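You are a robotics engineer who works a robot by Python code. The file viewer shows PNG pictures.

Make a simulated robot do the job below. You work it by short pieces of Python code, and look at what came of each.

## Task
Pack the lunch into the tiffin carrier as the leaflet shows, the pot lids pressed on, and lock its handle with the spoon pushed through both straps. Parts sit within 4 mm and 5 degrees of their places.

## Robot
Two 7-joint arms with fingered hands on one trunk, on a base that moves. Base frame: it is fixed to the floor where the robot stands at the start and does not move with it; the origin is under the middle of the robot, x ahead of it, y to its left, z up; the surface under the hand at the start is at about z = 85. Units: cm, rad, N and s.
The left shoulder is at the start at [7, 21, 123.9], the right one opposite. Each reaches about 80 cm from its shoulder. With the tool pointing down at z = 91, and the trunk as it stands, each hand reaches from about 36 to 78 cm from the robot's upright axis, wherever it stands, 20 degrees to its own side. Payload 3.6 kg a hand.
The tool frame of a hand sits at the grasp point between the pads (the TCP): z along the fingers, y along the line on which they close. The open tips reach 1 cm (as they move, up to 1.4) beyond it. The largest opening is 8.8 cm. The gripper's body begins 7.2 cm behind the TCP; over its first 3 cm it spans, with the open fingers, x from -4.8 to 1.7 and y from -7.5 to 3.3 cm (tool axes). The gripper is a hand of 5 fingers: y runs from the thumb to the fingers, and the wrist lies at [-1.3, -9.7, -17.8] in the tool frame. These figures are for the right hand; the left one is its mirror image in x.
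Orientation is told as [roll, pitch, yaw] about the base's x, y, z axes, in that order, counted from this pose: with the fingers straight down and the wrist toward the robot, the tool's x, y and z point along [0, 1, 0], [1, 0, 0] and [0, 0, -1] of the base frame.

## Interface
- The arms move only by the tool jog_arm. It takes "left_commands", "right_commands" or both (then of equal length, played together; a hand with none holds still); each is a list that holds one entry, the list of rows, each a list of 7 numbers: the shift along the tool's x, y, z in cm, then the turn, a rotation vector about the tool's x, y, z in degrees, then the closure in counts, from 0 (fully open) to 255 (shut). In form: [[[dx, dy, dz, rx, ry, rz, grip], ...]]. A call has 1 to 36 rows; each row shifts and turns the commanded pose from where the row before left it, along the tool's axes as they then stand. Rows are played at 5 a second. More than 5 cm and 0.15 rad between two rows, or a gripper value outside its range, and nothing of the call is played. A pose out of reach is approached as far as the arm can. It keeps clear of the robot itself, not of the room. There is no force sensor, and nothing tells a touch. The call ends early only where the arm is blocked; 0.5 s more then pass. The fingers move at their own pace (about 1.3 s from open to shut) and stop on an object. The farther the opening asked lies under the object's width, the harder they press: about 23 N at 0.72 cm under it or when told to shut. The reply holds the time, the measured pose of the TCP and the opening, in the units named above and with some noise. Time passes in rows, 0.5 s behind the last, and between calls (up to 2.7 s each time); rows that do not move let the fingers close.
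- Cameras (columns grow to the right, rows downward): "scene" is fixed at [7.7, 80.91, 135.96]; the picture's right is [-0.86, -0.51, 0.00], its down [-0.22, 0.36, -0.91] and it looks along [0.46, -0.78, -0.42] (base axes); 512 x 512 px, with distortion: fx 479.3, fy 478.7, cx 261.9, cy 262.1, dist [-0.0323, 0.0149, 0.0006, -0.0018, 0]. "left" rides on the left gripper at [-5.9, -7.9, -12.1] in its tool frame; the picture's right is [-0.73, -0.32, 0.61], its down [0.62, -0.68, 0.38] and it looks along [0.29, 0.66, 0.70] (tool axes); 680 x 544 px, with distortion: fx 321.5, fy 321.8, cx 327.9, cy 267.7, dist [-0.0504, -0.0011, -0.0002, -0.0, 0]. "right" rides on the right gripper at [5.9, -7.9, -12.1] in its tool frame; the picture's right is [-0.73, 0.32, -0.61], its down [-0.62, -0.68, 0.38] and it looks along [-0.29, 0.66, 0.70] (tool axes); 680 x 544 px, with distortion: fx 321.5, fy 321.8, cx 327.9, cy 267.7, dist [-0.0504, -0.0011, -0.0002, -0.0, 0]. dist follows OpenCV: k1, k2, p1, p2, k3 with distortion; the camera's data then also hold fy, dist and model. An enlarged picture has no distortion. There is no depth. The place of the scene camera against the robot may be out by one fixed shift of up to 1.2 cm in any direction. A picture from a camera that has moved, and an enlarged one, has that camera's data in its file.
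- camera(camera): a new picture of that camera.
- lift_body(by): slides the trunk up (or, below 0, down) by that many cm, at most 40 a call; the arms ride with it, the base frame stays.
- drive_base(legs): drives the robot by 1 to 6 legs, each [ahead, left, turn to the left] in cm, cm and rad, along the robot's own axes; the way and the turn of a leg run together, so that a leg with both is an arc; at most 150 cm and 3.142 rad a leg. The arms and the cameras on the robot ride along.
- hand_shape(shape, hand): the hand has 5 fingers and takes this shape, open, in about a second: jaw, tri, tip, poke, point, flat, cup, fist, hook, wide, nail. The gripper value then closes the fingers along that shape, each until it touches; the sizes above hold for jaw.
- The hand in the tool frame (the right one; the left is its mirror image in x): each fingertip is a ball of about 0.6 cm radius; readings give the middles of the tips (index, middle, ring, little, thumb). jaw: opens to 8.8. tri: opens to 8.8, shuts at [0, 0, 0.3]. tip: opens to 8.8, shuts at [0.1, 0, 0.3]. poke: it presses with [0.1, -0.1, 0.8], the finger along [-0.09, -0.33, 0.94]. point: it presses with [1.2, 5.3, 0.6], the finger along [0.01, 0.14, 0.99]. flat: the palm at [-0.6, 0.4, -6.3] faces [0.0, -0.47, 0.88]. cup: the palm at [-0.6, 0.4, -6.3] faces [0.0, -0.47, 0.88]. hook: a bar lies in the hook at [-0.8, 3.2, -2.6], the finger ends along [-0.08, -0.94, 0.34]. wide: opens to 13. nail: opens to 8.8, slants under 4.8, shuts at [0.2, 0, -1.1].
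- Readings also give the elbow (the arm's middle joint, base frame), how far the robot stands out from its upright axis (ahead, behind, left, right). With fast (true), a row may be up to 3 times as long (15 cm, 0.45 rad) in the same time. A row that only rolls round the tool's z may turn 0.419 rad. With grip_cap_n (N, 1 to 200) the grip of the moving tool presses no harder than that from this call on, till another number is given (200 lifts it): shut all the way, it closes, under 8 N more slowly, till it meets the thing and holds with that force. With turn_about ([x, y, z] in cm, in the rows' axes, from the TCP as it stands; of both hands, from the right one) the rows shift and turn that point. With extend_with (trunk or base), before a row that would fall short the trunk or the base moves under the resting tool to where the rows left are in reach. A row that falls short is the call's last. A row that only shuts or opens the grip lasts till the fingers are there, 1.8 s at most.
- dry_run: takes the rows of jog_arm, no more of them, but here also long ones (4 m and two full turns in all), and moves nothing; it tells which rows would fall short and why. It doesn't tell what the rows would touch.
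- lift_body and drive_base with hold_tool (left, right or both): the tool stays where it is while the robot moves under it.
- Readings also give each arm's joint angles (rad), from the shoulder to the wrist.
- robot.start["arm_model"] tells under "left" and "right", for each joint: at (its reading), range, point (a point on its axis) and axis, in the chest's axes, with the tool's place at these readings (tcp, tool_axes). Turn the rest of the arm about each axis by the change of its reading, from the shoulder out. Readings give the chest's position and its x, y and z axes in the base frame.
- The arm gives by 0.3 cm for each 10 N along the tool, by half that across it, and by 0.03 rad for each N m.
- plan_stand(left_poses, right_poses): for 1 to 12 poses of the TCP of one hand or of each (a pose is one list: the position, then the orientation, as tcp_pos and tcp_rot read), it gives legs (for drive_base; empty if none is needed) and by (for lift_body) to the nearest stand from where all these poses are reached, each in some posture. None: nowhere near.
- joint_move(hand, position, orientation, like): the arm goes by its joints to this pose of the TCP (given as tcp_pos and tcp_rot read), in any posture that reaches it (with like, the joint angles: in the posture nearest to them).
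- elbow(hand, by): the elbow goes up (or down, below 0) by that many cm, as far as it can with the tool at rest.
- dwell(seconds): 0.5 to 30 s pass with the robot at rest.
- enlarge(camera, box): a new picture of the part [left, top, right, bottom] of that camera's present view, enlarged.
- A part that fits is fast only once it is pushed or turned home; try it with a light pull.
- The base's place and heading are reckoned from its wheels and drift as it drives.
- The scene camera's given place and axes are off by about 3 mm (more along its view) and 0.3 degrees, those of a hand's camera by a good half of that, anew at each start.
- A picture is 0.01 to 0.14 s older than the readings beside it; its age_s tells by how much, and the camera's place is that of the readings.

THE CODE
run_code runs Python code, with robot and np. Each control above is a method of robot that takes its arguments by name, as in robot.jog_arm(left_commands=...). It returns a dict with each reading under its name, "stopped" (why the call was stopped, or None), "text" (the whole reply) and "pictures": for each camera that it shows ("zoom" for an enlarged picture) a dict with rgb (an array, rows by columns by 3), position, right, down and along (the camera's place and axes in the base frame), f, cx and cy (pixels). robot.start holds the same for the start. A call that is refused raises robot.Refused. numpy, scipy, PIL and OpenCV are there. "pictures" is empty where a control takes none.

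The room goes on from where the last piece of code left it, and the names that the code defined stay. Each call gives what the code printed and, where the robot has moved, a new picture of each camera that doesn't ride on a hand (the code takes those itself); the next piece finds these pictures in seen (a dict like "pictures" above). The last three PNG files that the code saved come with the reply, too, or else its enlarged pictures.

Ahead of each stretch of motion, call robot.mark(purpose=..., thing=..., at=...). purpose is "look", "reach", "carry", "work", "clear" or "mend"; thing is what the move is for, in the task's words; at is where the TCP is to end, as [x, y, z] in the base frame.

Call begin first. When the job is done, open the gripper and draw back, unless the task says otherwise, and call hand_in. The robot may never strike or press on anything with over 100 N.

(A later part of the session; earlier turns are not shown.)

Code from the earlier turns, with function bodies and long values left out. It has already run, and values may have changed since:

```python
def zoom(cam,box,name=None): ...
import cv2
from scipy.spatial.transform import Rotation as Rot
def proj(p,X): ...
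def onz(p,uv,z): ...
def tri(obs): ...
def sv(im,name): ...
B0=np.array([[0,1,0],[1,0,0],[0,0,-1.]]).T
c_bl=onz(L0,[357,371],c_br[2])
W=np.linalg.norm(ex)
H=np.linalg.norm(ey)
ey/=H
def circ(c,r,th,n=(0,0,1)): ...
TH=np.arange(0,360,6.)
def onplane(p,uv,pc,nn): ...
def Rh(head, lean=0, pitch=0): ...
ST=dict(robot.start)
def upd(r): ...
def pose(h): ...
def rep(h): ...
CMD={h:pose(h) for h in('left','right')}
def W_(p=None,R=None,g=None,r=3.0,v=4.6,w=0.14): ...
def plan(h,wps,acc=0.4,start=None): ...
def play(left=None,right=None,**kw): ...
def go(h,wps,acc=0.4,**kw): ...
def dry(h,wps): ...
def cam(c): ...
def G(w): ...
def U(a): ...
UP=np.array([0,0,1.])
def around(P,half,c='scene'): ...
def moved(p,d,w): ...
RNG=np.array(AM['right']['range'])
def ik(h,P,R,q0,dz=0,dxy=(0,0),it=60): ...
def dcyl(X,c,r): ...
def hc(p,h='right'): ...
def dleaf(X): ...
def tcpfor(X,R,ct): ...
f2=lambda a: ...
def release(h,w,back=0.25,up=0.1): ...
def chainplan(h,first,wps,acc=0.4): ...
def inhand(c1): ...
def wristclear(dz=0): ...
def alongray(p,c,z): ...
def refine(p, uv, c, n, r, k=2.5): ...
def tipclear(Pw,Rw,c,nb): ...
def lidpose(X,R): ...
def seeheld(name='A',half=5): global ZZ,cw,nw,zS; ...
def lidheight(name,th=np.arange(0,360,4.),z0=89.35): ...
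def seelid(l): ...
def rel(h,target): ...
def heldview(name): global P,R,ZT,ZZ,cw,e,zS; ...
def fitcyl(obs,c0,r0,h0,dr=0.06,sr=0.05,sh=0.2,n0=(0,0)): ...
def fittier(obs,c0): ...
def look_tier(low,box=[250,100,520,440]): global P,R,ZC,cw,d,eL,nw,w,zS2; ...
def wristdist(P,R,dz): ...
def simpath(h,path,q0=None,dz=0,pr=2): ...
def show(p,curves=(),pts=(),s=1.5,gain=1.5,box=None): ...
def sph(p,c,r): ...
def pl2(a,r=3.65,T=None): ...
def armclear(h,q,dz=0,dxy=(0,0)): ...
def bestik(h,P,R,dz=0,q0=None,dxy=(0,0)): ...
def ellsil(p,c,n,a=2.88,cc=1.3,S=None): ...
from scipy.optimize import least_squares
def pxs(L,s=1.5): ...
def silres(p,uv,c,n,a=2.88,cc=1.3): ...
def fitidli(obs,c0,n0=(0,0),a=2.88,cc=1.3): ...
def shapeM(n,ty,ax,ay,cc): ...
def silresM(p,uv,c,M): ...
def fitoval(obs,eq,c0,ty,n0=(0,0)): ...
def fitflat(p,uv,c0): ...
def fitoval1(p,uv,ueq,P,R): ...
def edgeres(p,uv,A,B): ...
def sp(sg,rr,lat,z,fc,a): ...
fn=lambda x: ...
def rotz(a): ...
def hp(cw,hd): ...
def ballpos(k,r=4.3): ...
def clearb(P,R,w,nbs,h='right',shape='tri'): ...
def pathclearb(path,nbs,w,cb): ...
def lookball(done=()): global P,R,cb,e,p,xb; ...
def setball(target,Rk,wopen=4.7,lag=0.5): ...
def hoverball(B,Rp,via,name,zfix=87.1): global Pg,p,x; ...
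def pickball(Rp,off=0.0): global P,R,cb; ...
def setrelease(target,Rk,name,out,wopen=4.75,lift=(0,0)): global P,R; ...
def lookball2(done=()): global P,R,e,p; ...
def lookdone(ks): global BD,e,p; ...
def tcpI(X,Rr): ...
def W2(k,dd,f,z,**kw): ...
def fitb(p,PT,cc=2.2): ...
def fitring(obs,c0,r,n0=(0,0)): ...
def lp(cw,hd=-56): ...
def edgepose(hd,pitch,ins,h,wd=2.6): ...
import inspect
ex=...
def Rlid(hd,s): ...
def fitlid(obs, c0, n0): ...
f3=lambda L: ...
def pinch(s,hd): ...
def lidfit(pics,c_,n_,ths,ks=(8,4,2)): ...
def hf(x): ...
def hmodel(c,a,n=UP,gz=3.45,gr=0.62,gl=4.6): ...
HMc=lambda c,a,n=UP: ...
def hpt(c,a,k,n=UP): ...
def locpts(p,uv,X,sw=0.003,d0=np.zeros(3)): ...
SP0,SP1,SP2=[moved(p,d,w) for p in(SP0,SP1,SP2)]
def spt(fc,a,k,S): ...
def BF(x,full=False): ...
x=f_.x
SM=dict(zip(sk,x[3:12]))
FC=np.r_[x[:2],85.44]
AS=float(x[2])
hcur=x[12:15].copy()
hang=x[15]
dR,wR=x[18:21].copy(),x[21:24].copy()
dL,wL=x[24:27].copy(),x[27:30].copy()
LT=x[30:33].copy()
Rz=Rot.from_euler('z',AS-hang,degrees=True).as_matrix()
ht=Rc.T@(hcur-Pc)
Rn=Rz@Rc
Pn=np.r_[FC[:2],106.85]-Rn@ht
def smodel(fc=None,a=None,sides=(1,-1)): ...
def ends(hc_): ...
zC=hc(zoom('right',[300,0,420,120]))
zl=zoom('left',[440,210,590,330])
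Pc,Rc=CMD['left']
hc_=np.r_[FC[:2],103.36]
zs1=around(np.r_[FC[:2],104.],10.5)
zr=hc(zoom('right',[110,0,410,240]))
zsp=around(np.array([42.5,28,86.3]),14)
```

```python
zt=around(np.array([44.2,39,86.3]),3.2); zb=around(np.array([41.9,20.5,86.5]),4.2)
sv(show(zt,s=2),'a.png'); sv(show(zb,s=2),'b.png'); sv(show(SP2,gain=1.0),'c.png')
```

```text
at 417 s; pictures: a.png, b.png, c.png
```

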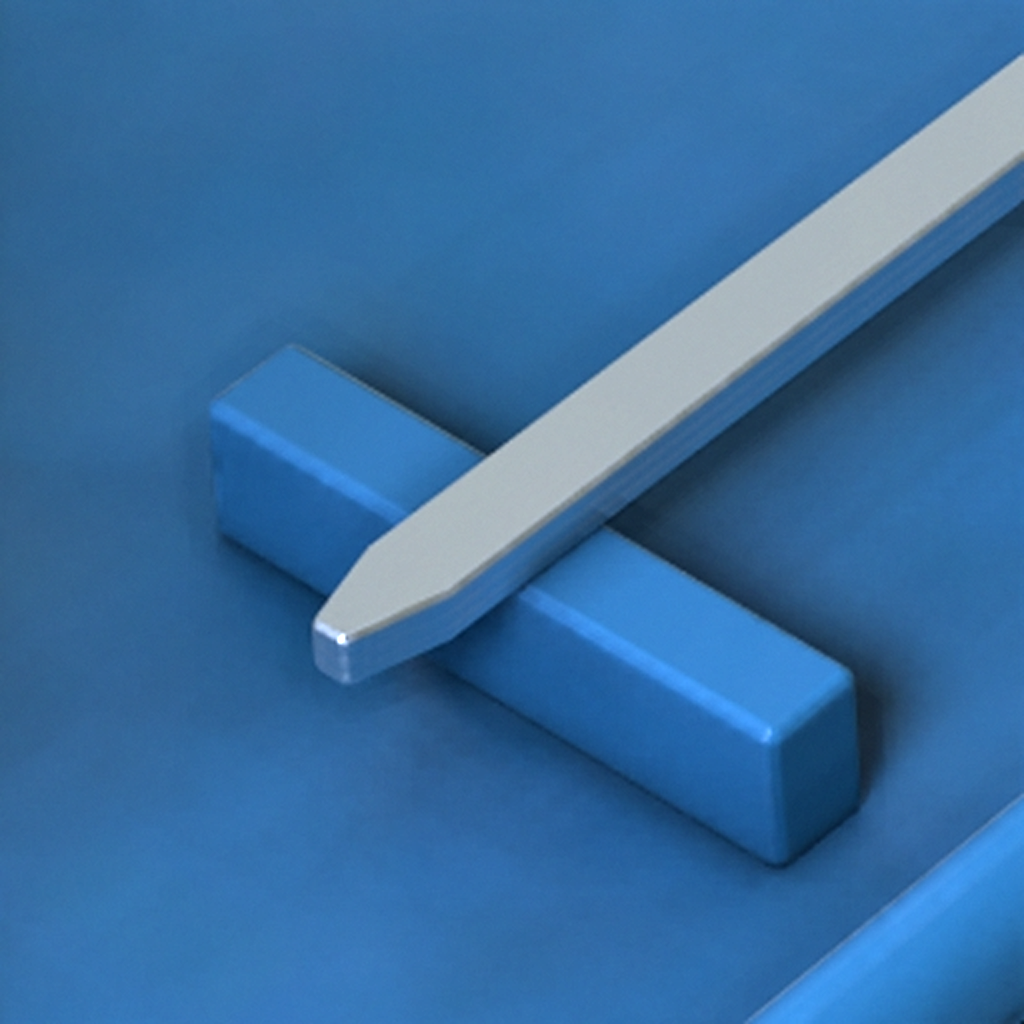

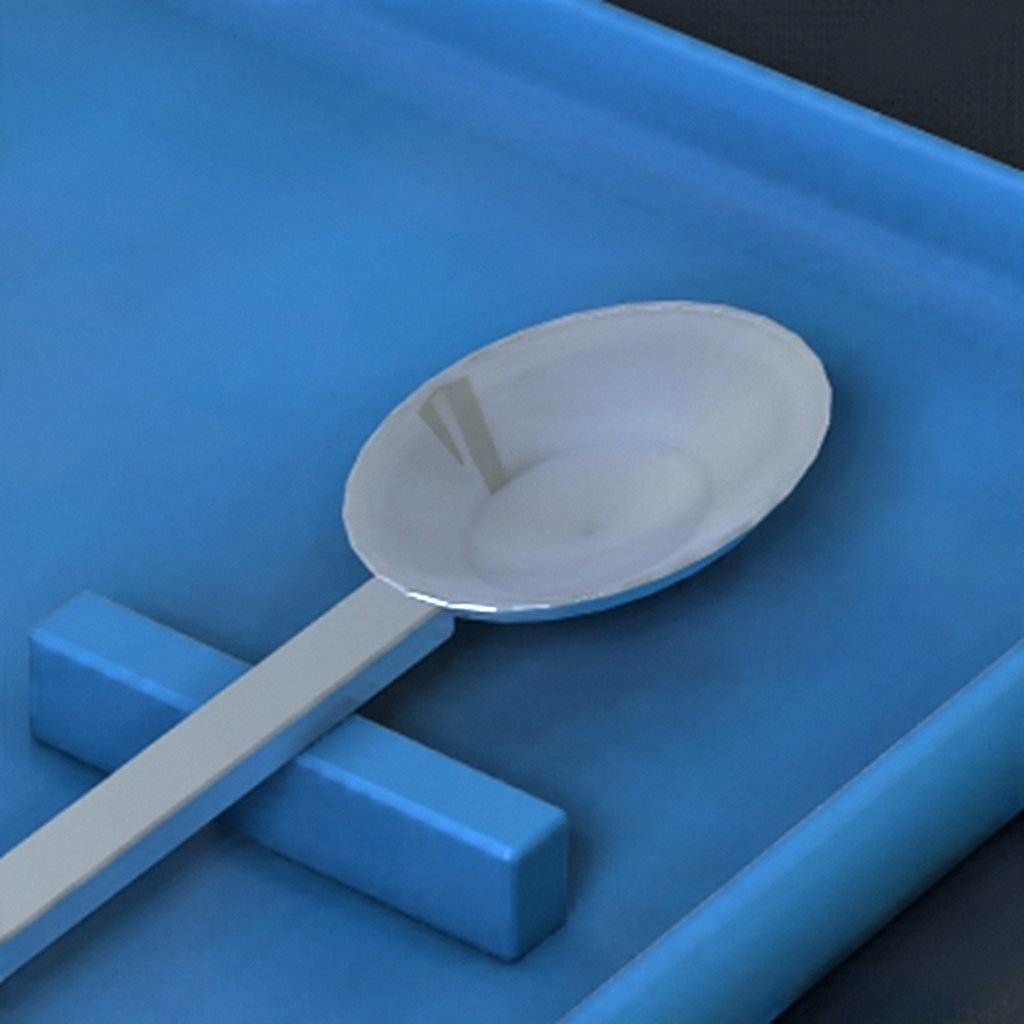

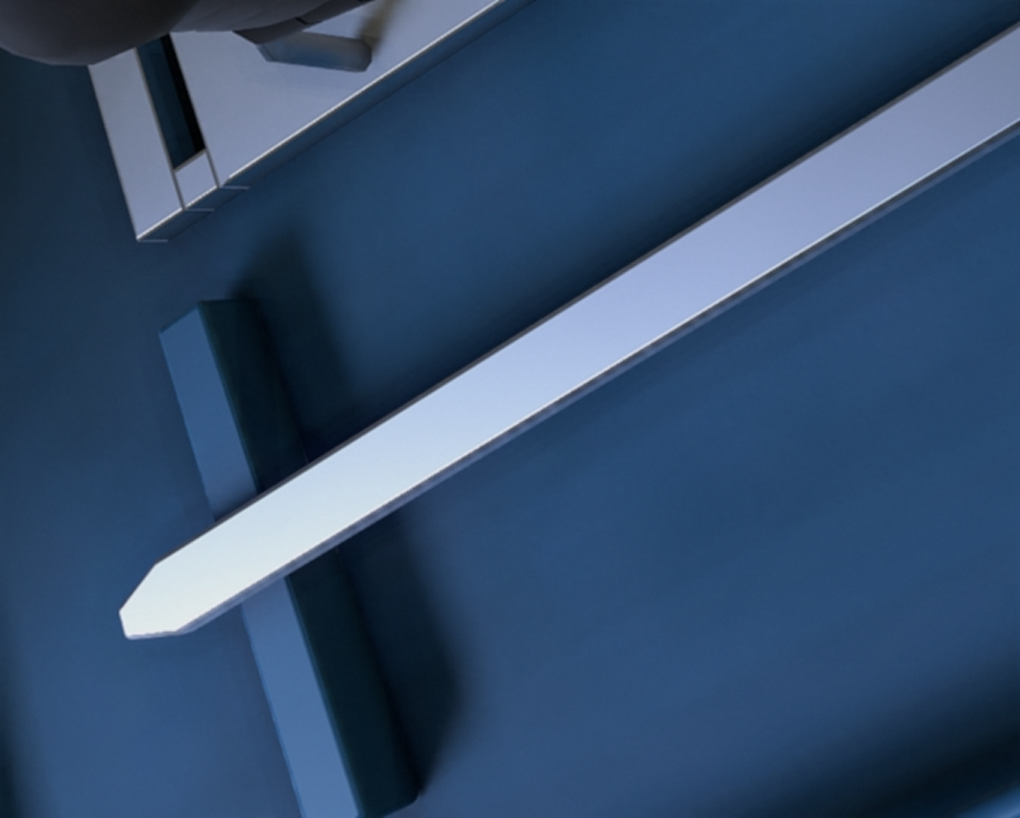

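```python
T_=[]
for us,ul in [((314,620),(120,611)),((346,640),(127,637)),((370,546),(155,563)),((455,590),(186,630))]:
    X,res=tri([(zt,pxs([us],2)[0]),(SP2,pxs([ul])[0])]); T_.append(X); print(X,res)
zsp_=np.mean([t[2] for t in T_]); print('top z',zsp_)
A1=onz(zb,pxs([(0,857)],2)[0],zsp_); A2=onz(zb,pxs([(0,945)],2)[0],zsp_); A3=onz(zb,pxs([(376,576)],2)[0],zsp_); A4=onz(zb,pxs([(440,609)],2)[0],zsp_)
B=[onz(SP1,u,zsp_) for u in pxs([(76,817),(572,507),(217,816),(636,562)])]; print(A1,A2,A3,A4); print(B)
ax=((A3+A4)/2-(T_[2]+T_[3])/2); SA=np.degrees(np.arctan2(-ax[1],-ax[0])); print('axis',SA)
tipS=(T_[0]+T_[1])/2; uS=U(SA); vS=U(SA+90)
for X in T_+[A1,A2,A3,A4]+B: print('%.2f %.2f'%((X-tipS)@uS,(X-tipS)@vS),end=' | ')
X=onplane(zt,pxs([(453,637)],2)[0],T_[3],vS); print('\nbottom',X)
rs=pxs([(343,510),(365,445),(420,385),(500,338),(590,308),(680,300),(760,315),(815,355),(832,405),(810,465),(745,530),(650,580),(550,607),(460,607),(380,577)],2)
rl=pxs([(553,440),(570,370),(640,285),(750,211),(890,165),(1000,153),(565,490),(650,567),(780,596),(920,582),(1015,555)])
def ef(x):
    th=np.radians(np.arange(0,360.1,1)); X=np.r_[(tipS+uS*x[0]+vS*x[1])[:2],x[2]]+np.cos(th)[:,None]*uS*x[3]+np.sin(th)[:,None]*vS*x[4]; o=[]
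    for p_,uv in((zb,rs),(SP1,rl)):
        u=proj(p_,X); a=u[:-1]; b=u[1:]
        for q in uv:
            i=np.argmin(np.linalg.norm((a+b)/2-q,axis=1)); t=(b[i]-a[i])/np.linalg.norm(b[i]-a[i]); o.append((q-a[i])@np.array([t[1],-t[0]]))
    return np.array(o)
f_=least_squares(ef,[-21.3,0,86.7,2.3,1.5]); print('bowl',f_.x,np.sqrt(np.mean(f_.fun**2))); BW=f_.x
for uv in [(511,962),(511,858),(566,817),(30,735),(32,636),(87,591)]: print(onz(zb,pxs([uv],2)[0],85.03 if uv[1] in(962,735) else zsp_-0.38),end=' ')
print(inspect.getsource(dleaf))
```

```text
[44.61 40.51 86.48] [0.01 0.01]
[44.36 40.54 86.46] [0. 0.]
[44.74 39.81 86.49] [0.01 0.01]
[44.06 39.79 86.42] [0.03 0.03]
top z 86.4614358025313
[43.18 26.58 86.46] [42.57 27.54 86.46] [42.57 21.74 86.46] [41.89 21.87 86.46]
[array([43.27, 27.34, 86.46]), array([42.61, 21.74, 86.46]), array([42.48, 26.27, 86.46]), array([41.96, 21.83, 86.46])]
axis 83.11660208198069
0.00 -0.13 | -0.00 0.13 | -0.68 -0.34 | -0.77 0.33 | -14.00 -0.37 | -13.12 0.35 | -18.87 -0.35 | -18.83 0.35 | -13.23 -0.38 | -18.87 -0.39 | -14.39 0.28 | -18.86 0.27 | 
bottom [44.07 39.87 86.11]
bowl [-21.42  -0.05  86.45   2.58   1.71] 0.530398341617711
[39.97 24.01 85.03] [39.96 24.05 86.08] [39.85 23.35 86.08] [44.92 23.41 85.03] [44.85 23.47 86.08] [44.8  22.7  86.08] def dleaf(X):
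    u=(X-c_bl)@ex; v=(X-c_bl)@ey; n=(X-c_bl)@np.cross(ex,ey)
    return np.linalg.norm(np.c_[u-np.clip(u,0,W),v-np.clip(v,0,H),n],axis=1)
at 417 s; pictures: none, as the robot has not moved
```

```python
pl=cam('left'); pr=cam('right'); sv(show(pl),'a.png'); sv(show(pr),'b.png'); print(W,H,c_bl,ex,ey)
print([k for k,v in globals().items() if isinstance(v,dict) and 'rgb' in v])
```

```text
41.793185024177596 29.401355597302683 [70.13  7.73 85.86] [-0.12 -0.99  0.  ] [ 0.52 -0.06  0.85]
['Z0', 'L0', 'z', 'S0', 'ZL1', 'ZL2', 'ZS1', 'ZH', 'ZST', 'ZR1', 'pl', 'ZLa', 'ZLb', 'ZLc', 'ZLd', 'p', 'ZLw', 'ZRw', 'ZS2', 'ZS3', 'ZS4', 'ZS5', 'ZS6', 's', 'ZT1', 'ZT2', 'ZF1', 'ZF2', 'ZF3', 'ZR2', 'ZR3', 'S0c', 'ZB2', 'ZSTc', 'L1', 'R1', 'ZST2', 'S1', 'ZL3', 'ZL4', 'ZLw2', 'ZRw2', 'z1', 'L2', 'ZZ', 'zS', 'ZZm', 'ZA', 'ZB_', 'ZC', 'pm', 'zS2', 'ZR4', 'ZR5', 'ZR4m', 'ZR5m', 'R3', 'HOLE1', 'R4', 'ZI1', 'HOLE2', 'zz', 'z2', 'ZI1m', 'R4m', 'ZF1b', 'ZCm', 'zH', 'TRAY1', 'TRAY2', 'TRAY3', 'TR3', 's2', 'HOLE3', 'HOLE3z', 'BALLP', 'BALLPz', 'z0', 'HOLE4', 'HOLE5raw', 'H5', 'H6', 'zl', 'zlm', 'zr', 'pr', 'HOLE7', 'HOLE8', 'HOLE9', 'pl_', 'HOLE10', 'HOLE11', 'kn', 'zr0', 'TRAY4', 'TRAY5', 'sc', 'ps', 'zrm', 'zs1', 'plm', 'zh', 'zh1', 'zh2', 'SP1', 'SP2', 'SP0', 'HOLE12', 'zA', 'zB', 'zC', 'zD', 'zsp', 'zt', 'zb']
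at 417 s; pictures: a.png, b.png
```

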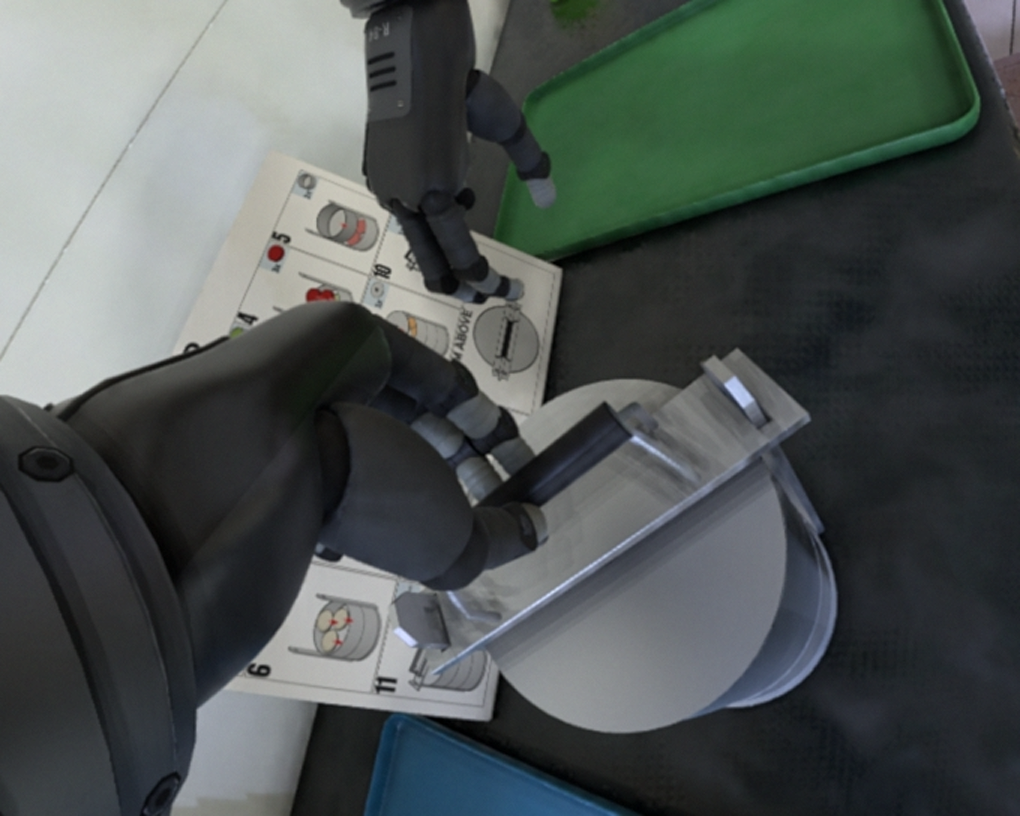

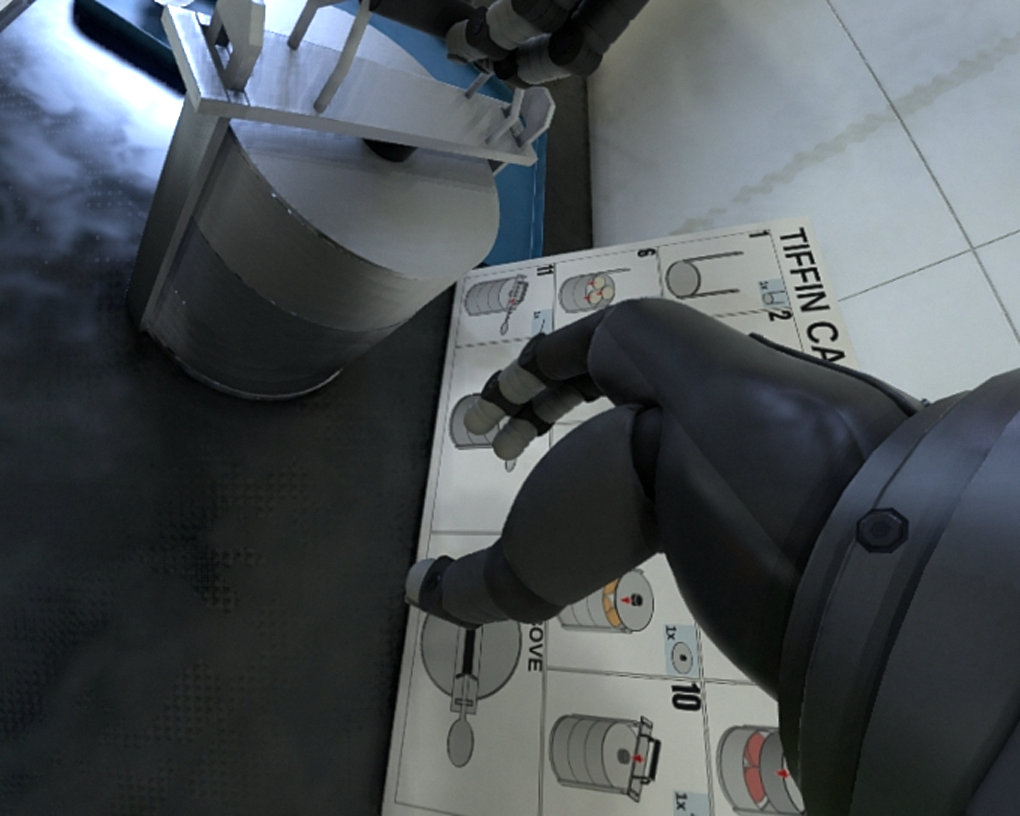

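```python
za=hc(zoom('right',[255,415,380,515])); zb_=zoom('left',[290,185,400,273])
def flat(p,u0,u1,v0,v1,s=80):
    uu,vv=np.meshgrid(np.arange(u0,u1,1/s),np.arange(v1,v0,-1/s)); X=c_bl+uu[...,None]*ex+vv[...,None]*ey
    q=proj(p,X.reshape(-1,3)).reshape(*uu.shape,2).astype(np.float32); return cv2.remap(p['rgb'],q[...,0],q[...,1],cv2.INTER_CUBIC)
f1=flat(moved(za,dR,wR),26,40,1.0,7.0,90); f2=flat(moved(zb_,dL,wL),26,40,1.0,7.0,90)
sv(np.clip(np.vstack([f1*2.0,f2*1.7]),0,255).astype('uint8'),'a.png')
```

```text
at 417 s; pictures: a.png
```

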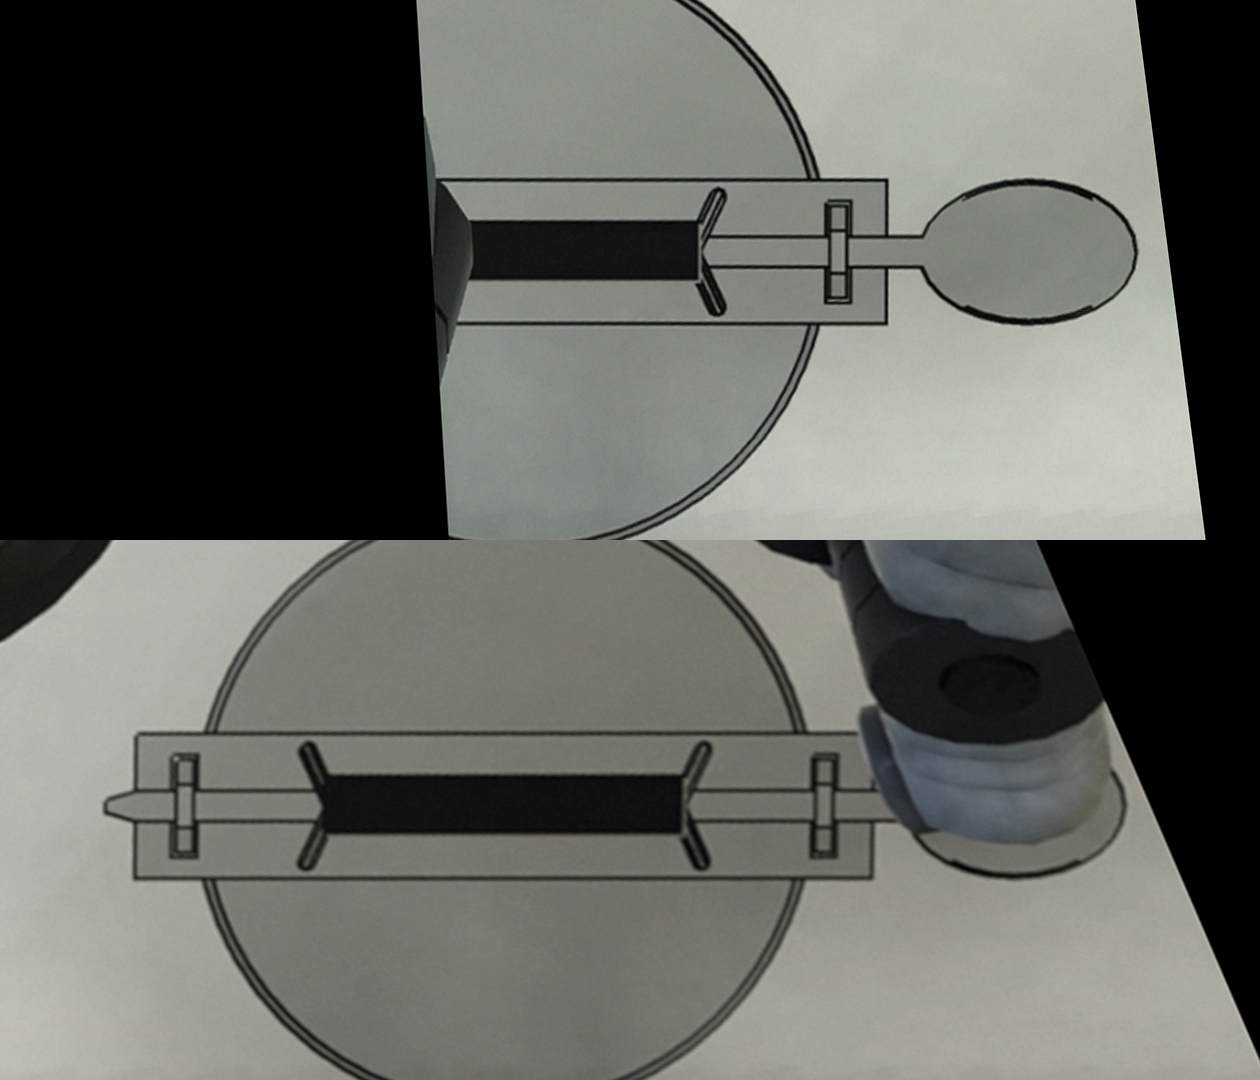

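```python
def rpy(R): return [float(a) for a in Rot.from_matrix(R@B0.T).as_euler('xyz')]
print(rpy(pose('left')[1]),ST['left_tcp_rot']); print({k:v for k,v in ST.items() if 'left' not in k and 'right' not in k})
Ri=Rh(AS-90,0,0); uA=U(AS); vA=U(AS+90)
ins=lambda s:np.r_[(FC+uA*(s-15.3))[:2],104.55]
Ppick=np.r_[(tipS-15.3*uS)[:2],87.1]; Rpick=Rh(SA-90,0,0)
LP=[[*map(float,P_)]+rpy(R_) for P_,R_ in [(Ppick,Rpick),(ins(-10),Ri),(ins(-4),Ri),(ins(5),Ri)]]
print(robot.plan_stand(left_poses=LP)['text'])
r_=dry('left',[W_(CMD['left'][0]+5*UP),W_(ins(5)+8*UP,Ri),W_(ins(2),Ri),W_(ins(-11),Ri)])
```

```text
[-0.0010000000000000009, 2.220446049250313e-16, -1.0429999999999997] [-0.001, 0.0, -1.043]
{'stopped': None, 'text': 'clock: 0.0\nleft_tcp_pos: [56.15, -9.46, 121.19]\nleft_tcp_rot: [0.002, 0.001, 0.001]\nleft_grip_width: 8.76\nleft_shape: jaw\nleft_fingertips: [[-0.49, 4.91, 0.13], [0.86, 5.07, 0.31], [2.26, 4.99, 0.06], [3.62, 4.78, -1.57], [-0.08, -5.01, 0.14]]\nleft_joint angles: [2.019, 0.024, -1.679, 1.307, 1.407, -1.412, 1.307]\nleft_elbow: [34.79, 18.93, 137.18]\nright_tcp_pos: [37.25, -44.86, 116.67]\nright_tcp_rot: [0.002, 0.003, 0.001]\nright_grip_width: 8.77\nright_shape: jaw\nright_fingertips: [[0.54, 4.9, 0.2], [-0.96, 5.02, 0.35], [-2.25, 5.0, 0.02], [-3.59, 4.84, -1.63], [0.08, -5.0, 0.07]]\nright_joint angles: [-1.096, 1.288, 1.58, 2.14, 1.527, -1.414, 0.288]\nright_elbow: [1.69, -51.39, 121.14]\ntrunk travel left (down, up): [-77.5, 16.5]\nrobot x, y, heading: [0.21, -0.28, -0.002]\nstands out: [62.5, 26.7, 26.7, 57.3]\nchest position: [0.15, -0.14, 123.92]\nchest axes: [[1.0, 0.0, -0.0021], [0.0, 1.0, 0.0019], [0.0021, -0.0019, 1.0]]', 'clock': 416.6, 'robot x, y, heading': [6.61, -5.99, 0.0], 'stands out': [55.3, 26.7, 45.5, 49.8], 'chest position': [6.93,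 -5.92, 123.95], 'chest axes': [[1.0, 0.0002, -0.0025], [-0.0002, 1.0, 0.0003], [0.0025, -0.0003, 1.0]], 'pictures': {'scene': {'position': array([  7.7 ,  80.91, 135.96]), 'right': array([-0.86, -0.51,  0.  ]), 'down': array([-0.22,  0.36, -0.91]), 'along': array([ 0.46, -0.78, -0.42]), 'f': 479.3, 'cx': 261.9, 'cy': 262.1, 'fy': 478.7, 'dist': array([-0.03,  0.01,  0.  , -0.  ,  0.  ]), 'model': 'radial', 'age_s': 0.113, 'rgb': array([[[136, 142, 137],
        [136, 142, 136],
        [135, 141, 134],
        ...,
        [ 22,  28,  30],
        [ 23,  30,  32],
        [ 23,  30,  33]],

       [[137, 143, 138],
        [136, 143, 137],
        [138, 145, 140],
        ...,
        [118, 126, 128],
        [117, 126, 129],
        [117, 125, 129]],

       [[136, 144, 138],
        [137, 145, 140],
        [136, 144, 140],
        ...,
        [114, 123, 126],
        [114, 123, 127],
        [114, 124, 128]],

       ...,

       [[ 33,  36,  40],
        [ 33,  36,  40],
        [ 32,  36,  40],
        ...,
        [ 62,  60,  63],
        [ 61,  59,  62],
        [ 63,  62,  64]],

       [[ 31,  35,  39],
        [ 32,  36,  39],
        [ 33,  37,  41],
        ...,
        [ 63,  61,  64],
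        [ 61,  60,  63],
        [ 60,  60,  61]],

       [[ 32,  36,  40],
        [ 32,  36,  39],
        [ 33,  37,  40],
        ...,
        [ 60,  58,  62],
        [ 60,  59,  62],
        [ 60,  61,  62]]], shape=(512, 512, 3), dtype=uint8)}, 'right': {'position': array([ 29.36, -39.01, 128.8 ]), 'right': array([ 0.32, -0.73,  0.61]), 'down': array([-0.68, -0.62, -0.38]), 'along': array([ 0.66, -0.29, -0.7 ]), 'f': 321.5, 'cx': 327.9, 'cy': 267.7, 'fy': 321.8, 'dist': array([-0.05, -0.  , -0.  , -0.  ,  0.  ]), 'model': 'radial', 'age_s': 0.127, 'rgb': array([[[  2,   8,   8],
        [  3,   8,   9],
        [  4,   7,   9],
        ...,
        [128, 133, 129],
        [127, 132, 128],
        [129, 134, 129]],

       [[  4,   9,  10],
        [  4,   9,  10],
        [  3,   7,  10],
        ...,
        [127, 132, 128],
        [127, 132, 128],
        [128, 133, 128]],

       [[  3,   9,  10],
        [  4,   8,  10],
        [  6,  10,  12],
        ...,
        [127, 132, 129],
        [127, 133, 128],
        [127, 133, 128]],

       ...,

       [[ 70,  72,  69],
        [ 69,  71,  68],
        [ 69,  72,  69],
        ...,
        [ 24,  26,  28],
        [ 25,  27,  29],
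        [ 25,  27,  30]],

       [[ 69,  71,  68],
        [ 70,  72,  68],
        [ 69,  72,  68],
        ...,
        [ 25,  28,  29],
        [ 24,  26,  28],
        [ 25,  26,  29]],

       [[ 69,  70,  68],
        [ 70,  71,  69],
        [ 70,  72,  69],
        ...,
        [ 25,  28,  29],
        [ 23,  25,  26],
        [ 26,  27,  29]]], shape=(544, 680, 3), dtype=uint8)}, 'left': {'position': array([ 48.15, -15.38, 133.31]), 'right': array([-0.32, -0.73, -0.61]), 'down': array([-0.68,  0.62, -0.38]), 'along': array([ 0.66,  0.29, -0.7 ]), 'f': 321.5, 'cx': 327.9, 'cy': 267.7, 'fy': 321.8, 'dist': array([-0.05, -0.  , -0.  , -0.  ,  0.  ]), 'model': 'radial', 'age_s': 0.11, 'rgb': array([[[142, 146, 147],
        [144, 148, 149],
        [144, 149, 149],
        ...,
        [116, 119, 114],
        [115, 119, 113],
        [115, 119, 113]],

       [[143, 147, 149],
        [143, 147, 148],
        [143, 146, 148],
        ...,
        [115, 118, 113],
        [116, 120, 114],
        [114, 119, 113]],

       [[142, 147, 149],
        [141, 145, 147],
        [144, 147, 149],
        ...,
        [115, 118, 113],
        [115, 118, 113],
        [113, 117, 112]],

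       ...,

       [[ 19,  19,  20],
        [ 22,  22,  23],
        [ 22,  22,  23],
        ...,
        [ 25,  27,  29],
        [ 26,  28,  29],
        [ 29,  31,  31]],

       [[ 17,  17,  17],
        [ 21,  21,  22],
        [ 22,  21,  22],
        ...,
        [ 27,  28,  30],
        [ 28,  29,  31],
        [ 28,  30,  31]],

       [[ 17,  17,  18],
        [ 17,  18,  19],
        [ 21,  21,  21],
        ...,
        [ 26,  27,  30],
        [ 28,  29,  31],
        [ 27,  28,  30]]], shape=(544, 680, 3), dtype=uint8)}}, 'arm_model': {'left': {'at': [2.019, 0.02496, -1.67918, 1.30725, 1.40674, -1.41127, 1.30708], 'range': [[-1.15192, 2.96706], [-0.40143, 2.56563], [-2.56563, 2.56563], [0.03491, 2.51327], [-2.86234, 2.86234], [-1.41372, 1.41372], [-3.00197, 3.00197]], 'point': [[6.73, 14.48, 0.0], [6.73, 21.27, -0.01], [15.02, 21.51, 3.99], [34.55, 19.17, 13.09], [39.83, 11.12, 14.67], [45.81, -7.75, 15.3], [49.13, -7.77, 10.92]], 'axis': [[0.0, -1.0, 0.0019], [-0.4353, 0.0017, 0.9003], [-0.9, -0.0259, -0.4351], [0.4303, 0.1065, -0.8964], [-0.3016, 0.9529, -0.0316], [-0.7691, -0.2628, -0.5827], [-0.6043, 0.0019, 0.7968]], 'slides': [False, False, False, False, False, False, False], 'tcp': [55.55, -9.06, -2.45], 'tool_axes': [[-0.0005, 1.0, -0.0028], [1.0, 0.0005, 0.0031], [0.0031, -0.0028, -1.0]]}, 'right': {'at': [-1.09554, 1.2877, 1.5797, 2.13977, 1.52681, -1.41354, 0.28885], 'range': [[-1.15192, 2.96706], [-0.40143, 2.56563], [-2.56563, 2.56563], [0.03491, 2.51327], [-2.86234, 2.86234], [-1.41372, 1.41372], [-3.00197, 3.00197]], 'point': [[6.73, -14.0, 0.06], [6.73, -20.79, 0.07], [4.45, -29.63, -1.09], [1.59, -51.06, -2.5], [10.22, -51.22, 2.06], [27.03, -45.62, 10.91], [30.36, -45.63, 6.52]], 'axis': [[0.0, -1.0, 0.0019], [-0.4595, 0.0017, 0.8882],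 [-0.2482, -0.9604, -0.1265], [-0.467, 0.0042, 0.8843], [0.8487, 0.2828, 0.4469], [0.2275, -0.958, 0.1744], [0.6044, -0.0015, -0.7967]], 'slides': [False, False, False, False, False, False, False], 'tcp': [36.78, -44.39, -6.85], 'tool_axes': [[-0.0006, 1.0, -0.0024], [1.0, 0.0006, 0.0033], [0.0033, -0.0024, -1.0]]}}, 'stopped in leg 1': 'the robot was blocked; the commanded pose is now the measured one'}
legs: []
by: 0.0
10 x 1 left hand would fall short: row 10 (row 10: the arm would meet the robot's body; short by 0.7 cm and 0.0 rad; the last pose is in reach with the trunk moved by -15.0 cm; with extend_with the robot looks for a place from which the rows are in reach)
left fingertips at the last pose, as now bent (base frame): [[30.8, -17.4, 104.3], [32.1, -16.6, 104.3], [32.4, -14.7, 110.0], [33.1, -14.1, 110.4], [30.3, -15.2, 104.4]]
at 417 s; pictures: scene
```

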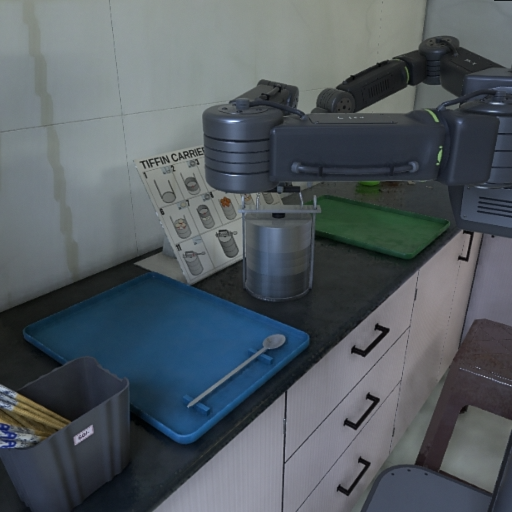

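```python
Pc,Rc=CMD['left']
wp1=[W_(Pc+[-0.3,0.5,3.5],Rc,G(2.6),r=2.5,v=2.5),W_([46,14,106],Rh(-25,0,0),G(2.3),r=8),W_(Ppick+6*UP,Rpick,r=3),W_(Ppick+2.2*UP,Rpick,v=2)]
p1=plan('left',wp1,0.35); q=simpath('left',p1,pr=3)
wp2=[W_(Ppick+4*UP,Rpick),W_([37.5,8,105],Rh(-25,0,0),r=6),W_(ins(-8.8)+3*vA+1.0*UP,Ri,r=2),W_(ins(-8.8),Ri)]
p2=plan('left',wp2,0.35,start=p1[-1]); q=simpath('left',p2,q,pr=2)
p3=plan('left',[W_(ins(5.3),Ri,v=2)],start=p2[-1]); q=simpath('left',p3,q,pr=2)
r_=dry('left',wp1+wp2+[W_(ins(5.3),Ri,v=2)])
```

```text
[ 53.39  -2.57 108.8 ] err 0.00 q [ 1.58  0.72 -1.49  2.    1.44 -1.02  0.28] elbow [ 38.6   33.46 124.24]
[ 50.11   4.71 109.02] err 0.00 q [ 1.6   0.99 -1.5   2.26  1.32 -1.08  0.57] elbow [ 32.93  39.4  124.64]
[ 45.58  15.76 103.46] err 0.00 q [ 1.47  1.41 -1.58  2.51  1.   -1.05  0.84] elbow [ 21.3   45.2  123.06]
[42.96 24.29 94.27] err 0.00 q [ 1.25  1.63 -1.78  2.44  0.57 -0.81  1.06] elbow [ 14.35  46.15 123.  ]
[42.65 25.33 89.3 ] err 0.00 q [ 1.17  1.57 -1.88  2.34  0.33 -0.73  1.24] elbow [ 15.86  46.03 121.97]
[42.65 25.33 90.24] err 0.00 q [ 1.19  1.59 -1.87  2.36  0.37 -0.74  1.2 ] elbow [ 15.37  46.08 122.26]
[41.44 21.25 94.38] err 0.67 q [ 1.24  1.59 -1.81  2.51  0.49 -0.88  1.12] elbow [ 15.52  46.08 122.52]
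[39.49 14.69 99.63] err 11.06 q [ 1.34  1.51 -1.71  2.51  0.65 -1.09  1.11] elbow [ 18.07  45.82 122.43]
[ 37.4    7.7  104.13] err 15.93 q [ 1.46  1.28 -1.59  2.51  0.85 -1.3   1.19] elbow [ 25.13  43.92 122.54]
[ 34.93  -0.44 105.23] err 13.04 q [ 1.52  0.83 -1.58  2.51  0.89 -1.41  1.33] elbow [ 36.5   36.   122.71]
[ 32.41  -8.68 105.45] err 5.55 q [ 1.56  0.41 -1.6   2.51  0.91 -1.41  1.36] elbow [ 42.94  24.96 123.5 ]
[ 32.36 -14.32 104.83] err 0.00 q [ 1.55  0.22 -1.61  2.46  0.91 -1.35  1.28] elbow [ 44.21  19.3  123.06]
[ 32.8  -15.05 104.55] err 0.00 q [ 1.54  0.21 -1.62  2.43  0.9  -1.34  1.27] elbow [ 44.27  18.81 122.88]
[ 33.78 -14.46 104.55] err 0.00 q [ 1.54  0.25 -1.62  2.42  0.91 -1.31  1.23] elbow [ 44.1   20.07 122.95]
[ 37.17 -12.42 104.55] err 0.00 q [ 1.55  0.38 -1.62  2.4   0.95 -1.21  1.1 ] elbow [ 43.22  24.04 123.2 ]
[ 40.56 -10.39 104.55] err 0.00 q [ 1.56  0.49 -1.63  2.35  1.01 -1.12  0.95] elbow [ 42.06  27.31 123.47]
[ 43.95  -8.35 104.55] err 0.00 q [ 1.57  0.58 -1.63  2.28  1.08 -1.04  0.8 ] elbow [ 40.87  29.82 123.72]
[ 44.89  -7.79 104.55] err 0.00 q [ 1.57  0.6  -1.63  2.26  1.11 -1.02  0.76] elbow [ 40.56  30.39 123.78]
31 x 1 left hand would fall short: row 14, 15, 16, 17, 18, 19, 20 (row 14: joint 4 at its end (1 is at the shoulder); short by 0.5 cm and 0.0 rad; another posture of the arm reaches the last pose; with extend_with the robot looks for a place from which the rows are in reach)
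left fingertips at the last pose, as now bent (base frame): [[44.8, -9.0, 104.3], [46.1, -8.3, 104.3], [46.4, -6.3, 110.0], [47.1, -5.8, 110.4], [44.3, -6.9, 104.4]]
at 417 s; pictures: scene
```

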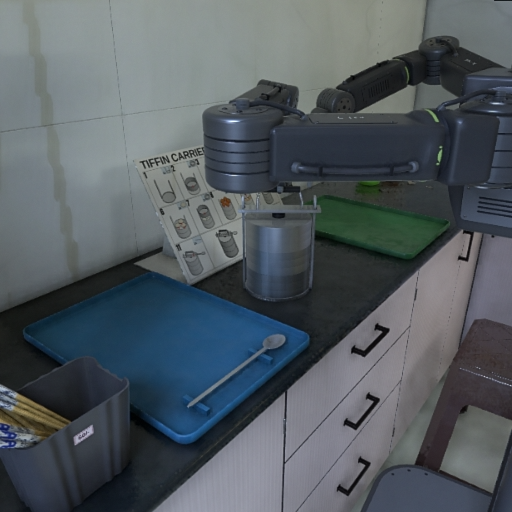

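```python
def simb(h,path,q,dxy):
    worst=0; mm=9; out=[]
    for P_,R_,g in path:
        q,e,pts=ik(h,P_,R_,q,0,dxy); worst=max(worst,e); m=np.minimum(q-RNG[:,0],RNG[:,1]-q); out.append((q,pts)); 
        if m.min()<mm: mm=m.min(); jm=m.argmin()+1
    return q,worst,mm,jm,out
def los(pts,wr,X):
    C=np.array([7.7,80.9,136.]); A=np.vstack([pts[1]+np.linspace(0,1,12)[:,None]*(pts[3]-pts[1]),pts[3]+np.linspace(0,1,12)[:,None]*(pts[5]-pts[3])]); u=(X-C)/np.linalg.norm(X-C)
    return np.linalg.norm(np.cross(A-C,u),axis=1).min()
holeN=np.r_[(FC-7.7*uA)[:2],103.85]; holeF=np.r_[(FC+7.3*uA)[:2],103.85]
for dxy in [(-6.5,5.8),(-6.5,0),(-9,3),(-12,0)]:
    q=np.array(ST['left_joint angles']); 
    q,w1,m1,j1,_=simb('left',p1,q,dxy)
    wp2=[W_(Ppick+4*UP,Rpick),W_([40,8,104],Rh(-25,0,0),r=6),W_(ins(-8.8)+3*vA+1.0*UP,Ri,r=2),W_(ins(-8.8),Ri)]; p2=plan('left',wp2,0.35,start=p1[-1])
    q,w2,m2,j2,_=simb('left',p2,q,dxy); q,w3,m3,j3,o=simb('left',p3,q,dxy)
    print(dxy,'reach %.2f %.2f j%d | carry %.2f %.2f j%d | insert %.2f %.2f j%d'%(w1,m1,j1,w2,m2,j2,w3,m3,j3),'elbow',o[0][1][3],o[-1][1][3],'los',los(o[0][1],0,holeN).round(1),los(o[-1][1],0,holeN).round(1),los(o[-1][1],0,holeF).round(1))
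    b_=bestik('right',*CMD['right'],dxy=dxy); print('   right',b_)
rep('right')
```

```text
(-6.5, 5.8) reach 0.00 0.19 j4 | carry 0.00 0.06 j4 | insert 0.00 0.21 j6 elbow [ 37.89  22.65 122.18] [ 36.62  30.1  122.49] los 7.5 5.7 6.8
   right (array([ 1.88,  0.85, -2.07,  1.62,  1.98, -0.7 , -0.53]), np.float64(0.49143389827077666))
(-6.5, 0) reach 0.01 0.22 j4 | carry 0.00 0.00 j4 | insert 0.00 0.22 j6 elbow [ 36.99  22.89 122.18] [ 34.42  29.68 122.75] los 7.5 6.0 8.1
   right (array([ 1.88,  0.72, -2.08,  1.64,  1.9 , -0.65, -0.35]), np.float64(0.48733336261777715))
(-9, 3) reach 0.00 0.29 j4 | carry 0.00 0.12 j4 | insert 0.00 0.27 j6 elbow [ 35.05  23.3  122.55] [ 33.4   29.43 122.81] los 7.5 5.8 8.8
   right (array([ 1.84,  0.73, -2.04,  1.51,  2.01, -0.7 , -0.54]), np.float64(0.5217275611908314))
(-12, 0) reach 0.00 0.36 j6 | carry 0.00 0.20 j4 | insert 0.00 0.34 j6 elbow [ 31.3   23.73 122.84] [ 29.68  28.15 122.92] los 7.4 6.0 11.8
   right (array([ 1.79,  0.59, -2.  ,  1.34,  2.05, -0.73, -0.57]), np.float64(0.5682351380677324))
right pos [ 56.8 -18.6 103.9] rpy [-5.67  1.89 61.94] w 4.69 q [ 1.99  0.84 -2.16  1.95  1.67 -0.61 -0.07] elb [ 34.55 -48.12 131.63] t 416.6
at 417 s; pictures: none, as the robot has not moved
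```

```python
Pc,Rc=CMD['left']
robot.mark(purpose='clear',thing='handle',at=[float(x) for x in Pc+4*UP])
g0=G(2.6)
play(left=chainplan('left',[(Pc,Rc,g0)],[W_(Pc+4*UP,Rc,g0,v=2)],0.3))
print(ST['left_fingertips'])
zs1=around(np.r_[FC[:2],104.],10.5); sv(show(zs1,HMc(hc_,AS)[:2]+[smodel()],s=2),'a.png')
zr=hc(zoom('right',[110,0,410,240])); sv(show(moved(zr,dR,wR),HMc(hc_,AS)[:2]+[smodel()]),'b.png')
```

```text
left 5 rows; meas [ 53.52  -2.77 111.69] err [ 0.04 -0.06 -0.09] rot err [-0.04  0.18 -0.12] w 2.52 t 419.2
[[-0.68, 1.8, 0.3], [0.72, 1.79, 0.28], [2.03, -0.54, -4.62], [3.07, -0.63, -5.19], [0.03, -2.0, 0.27]]
at 419 s; pictures: scene, a.png, b.png
```

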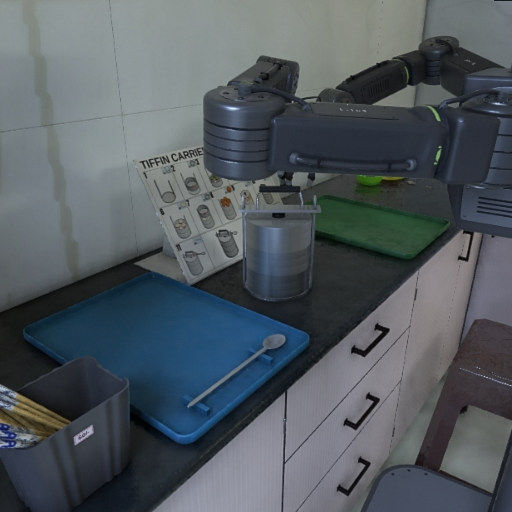

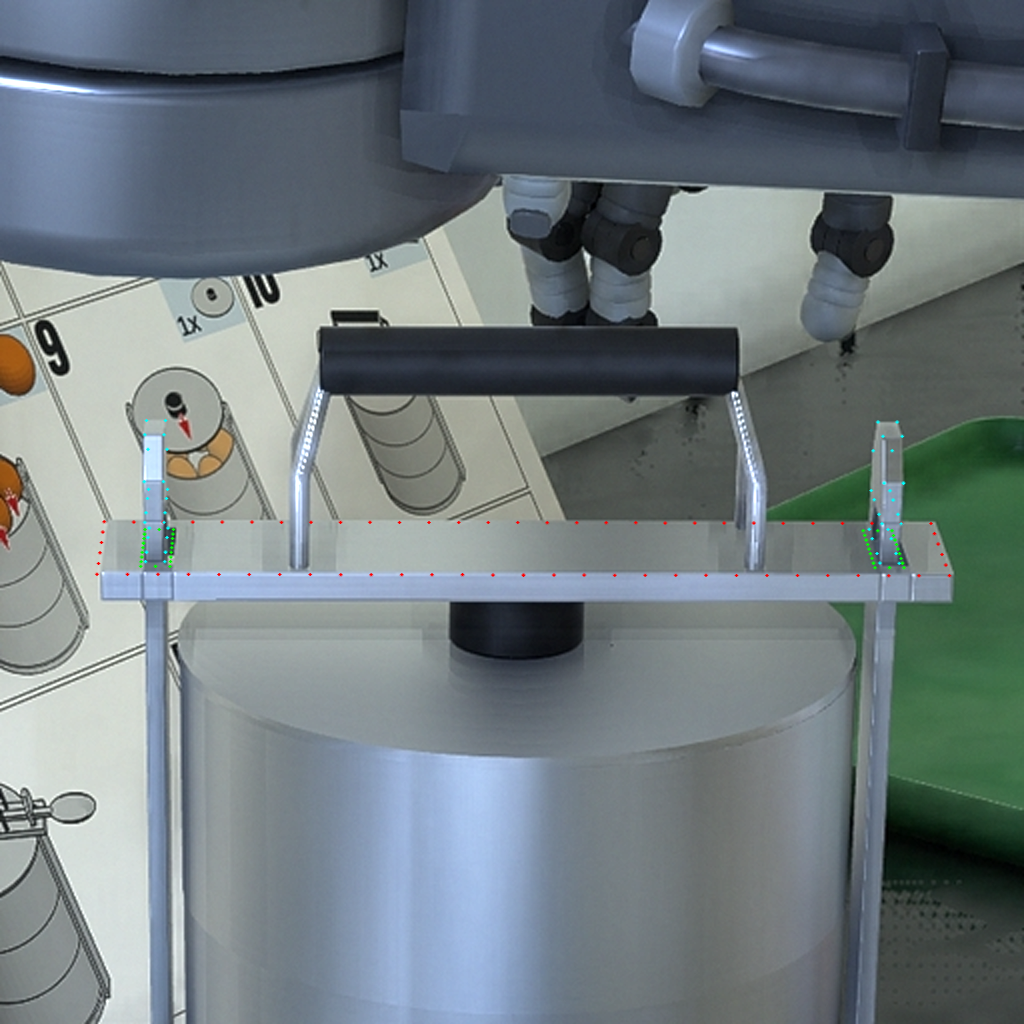

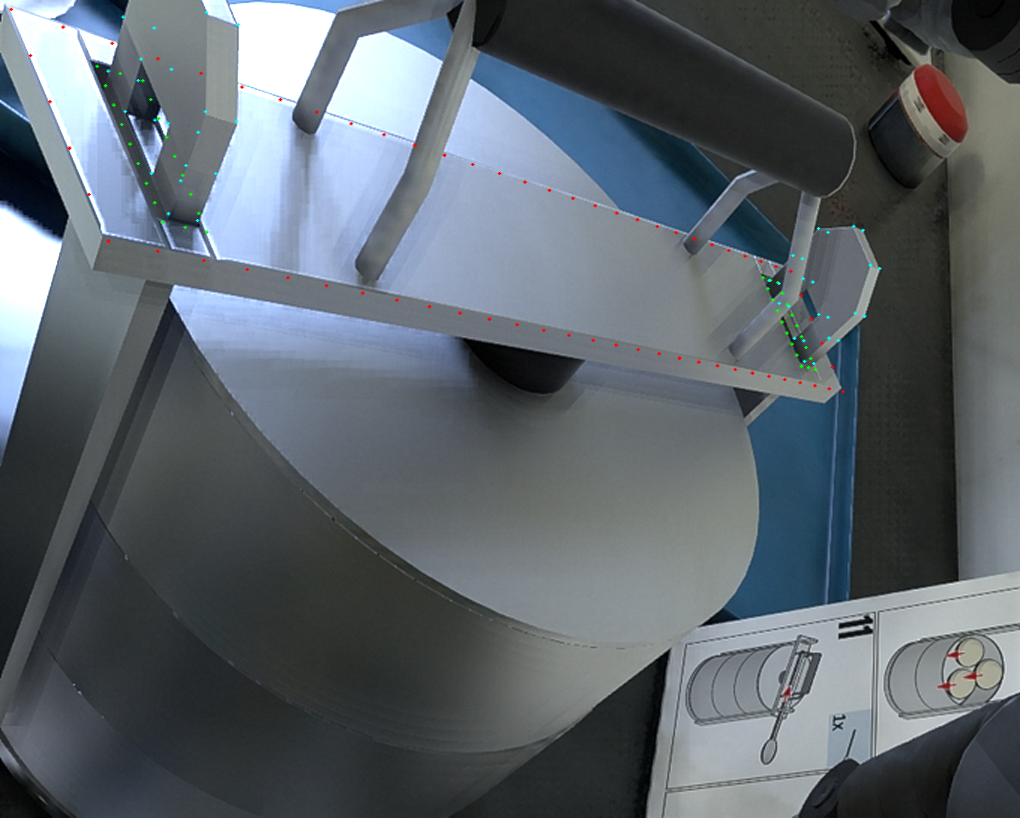

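```python
robot.mark(purpose='reach',thing='spoon',at=[float(x) for x in Ppick])
b0=np.array(ST['robot x, y, heading']); cl0=CMD['left']
r=upd(robot.drive_base(legs=[[-7.5,4.0,0.0]],hold_tool='right')); print(r['stopped'],ST['robot x, y, heading'],ST['chest position'])
rep('left'); rep('right')
zr=hc(zoom('right',[110,0,410,240])); sv(show(moved(zr,dR,wR),HMc(hc_,AS)[:2]+[smodel()]),'b.png')
pl=cam('left'); sv(show(pl,HMc(hc_,AS)[:2]+[smodel(),circ(LT,7.06,TH)]),'a.png')
```

```text
None [-0.98, -1.99, 0.001] [-0.48, -1.88, 123.91]
left pos [ 45.95   1.02 111.8 ] rpy [ -0.17   0.06 -59.87] w 2.52 q [ 1.62  0.72 -1.44  2.    1.5  -1.07  0.28] elb [ 31.08  37.03 125.48] t 421.6
right pos [ 56.99 -18.78 103.87] rpy [-5.61  1.95 61.94] w 4.69 q [ 1.83  0.81 -2.    1.59  1.94 -0.72 -0.49] elb [ 28.83 -43.3  128.71] t 421.6
at 422 s; pictures: scene, b.png, a.png
```

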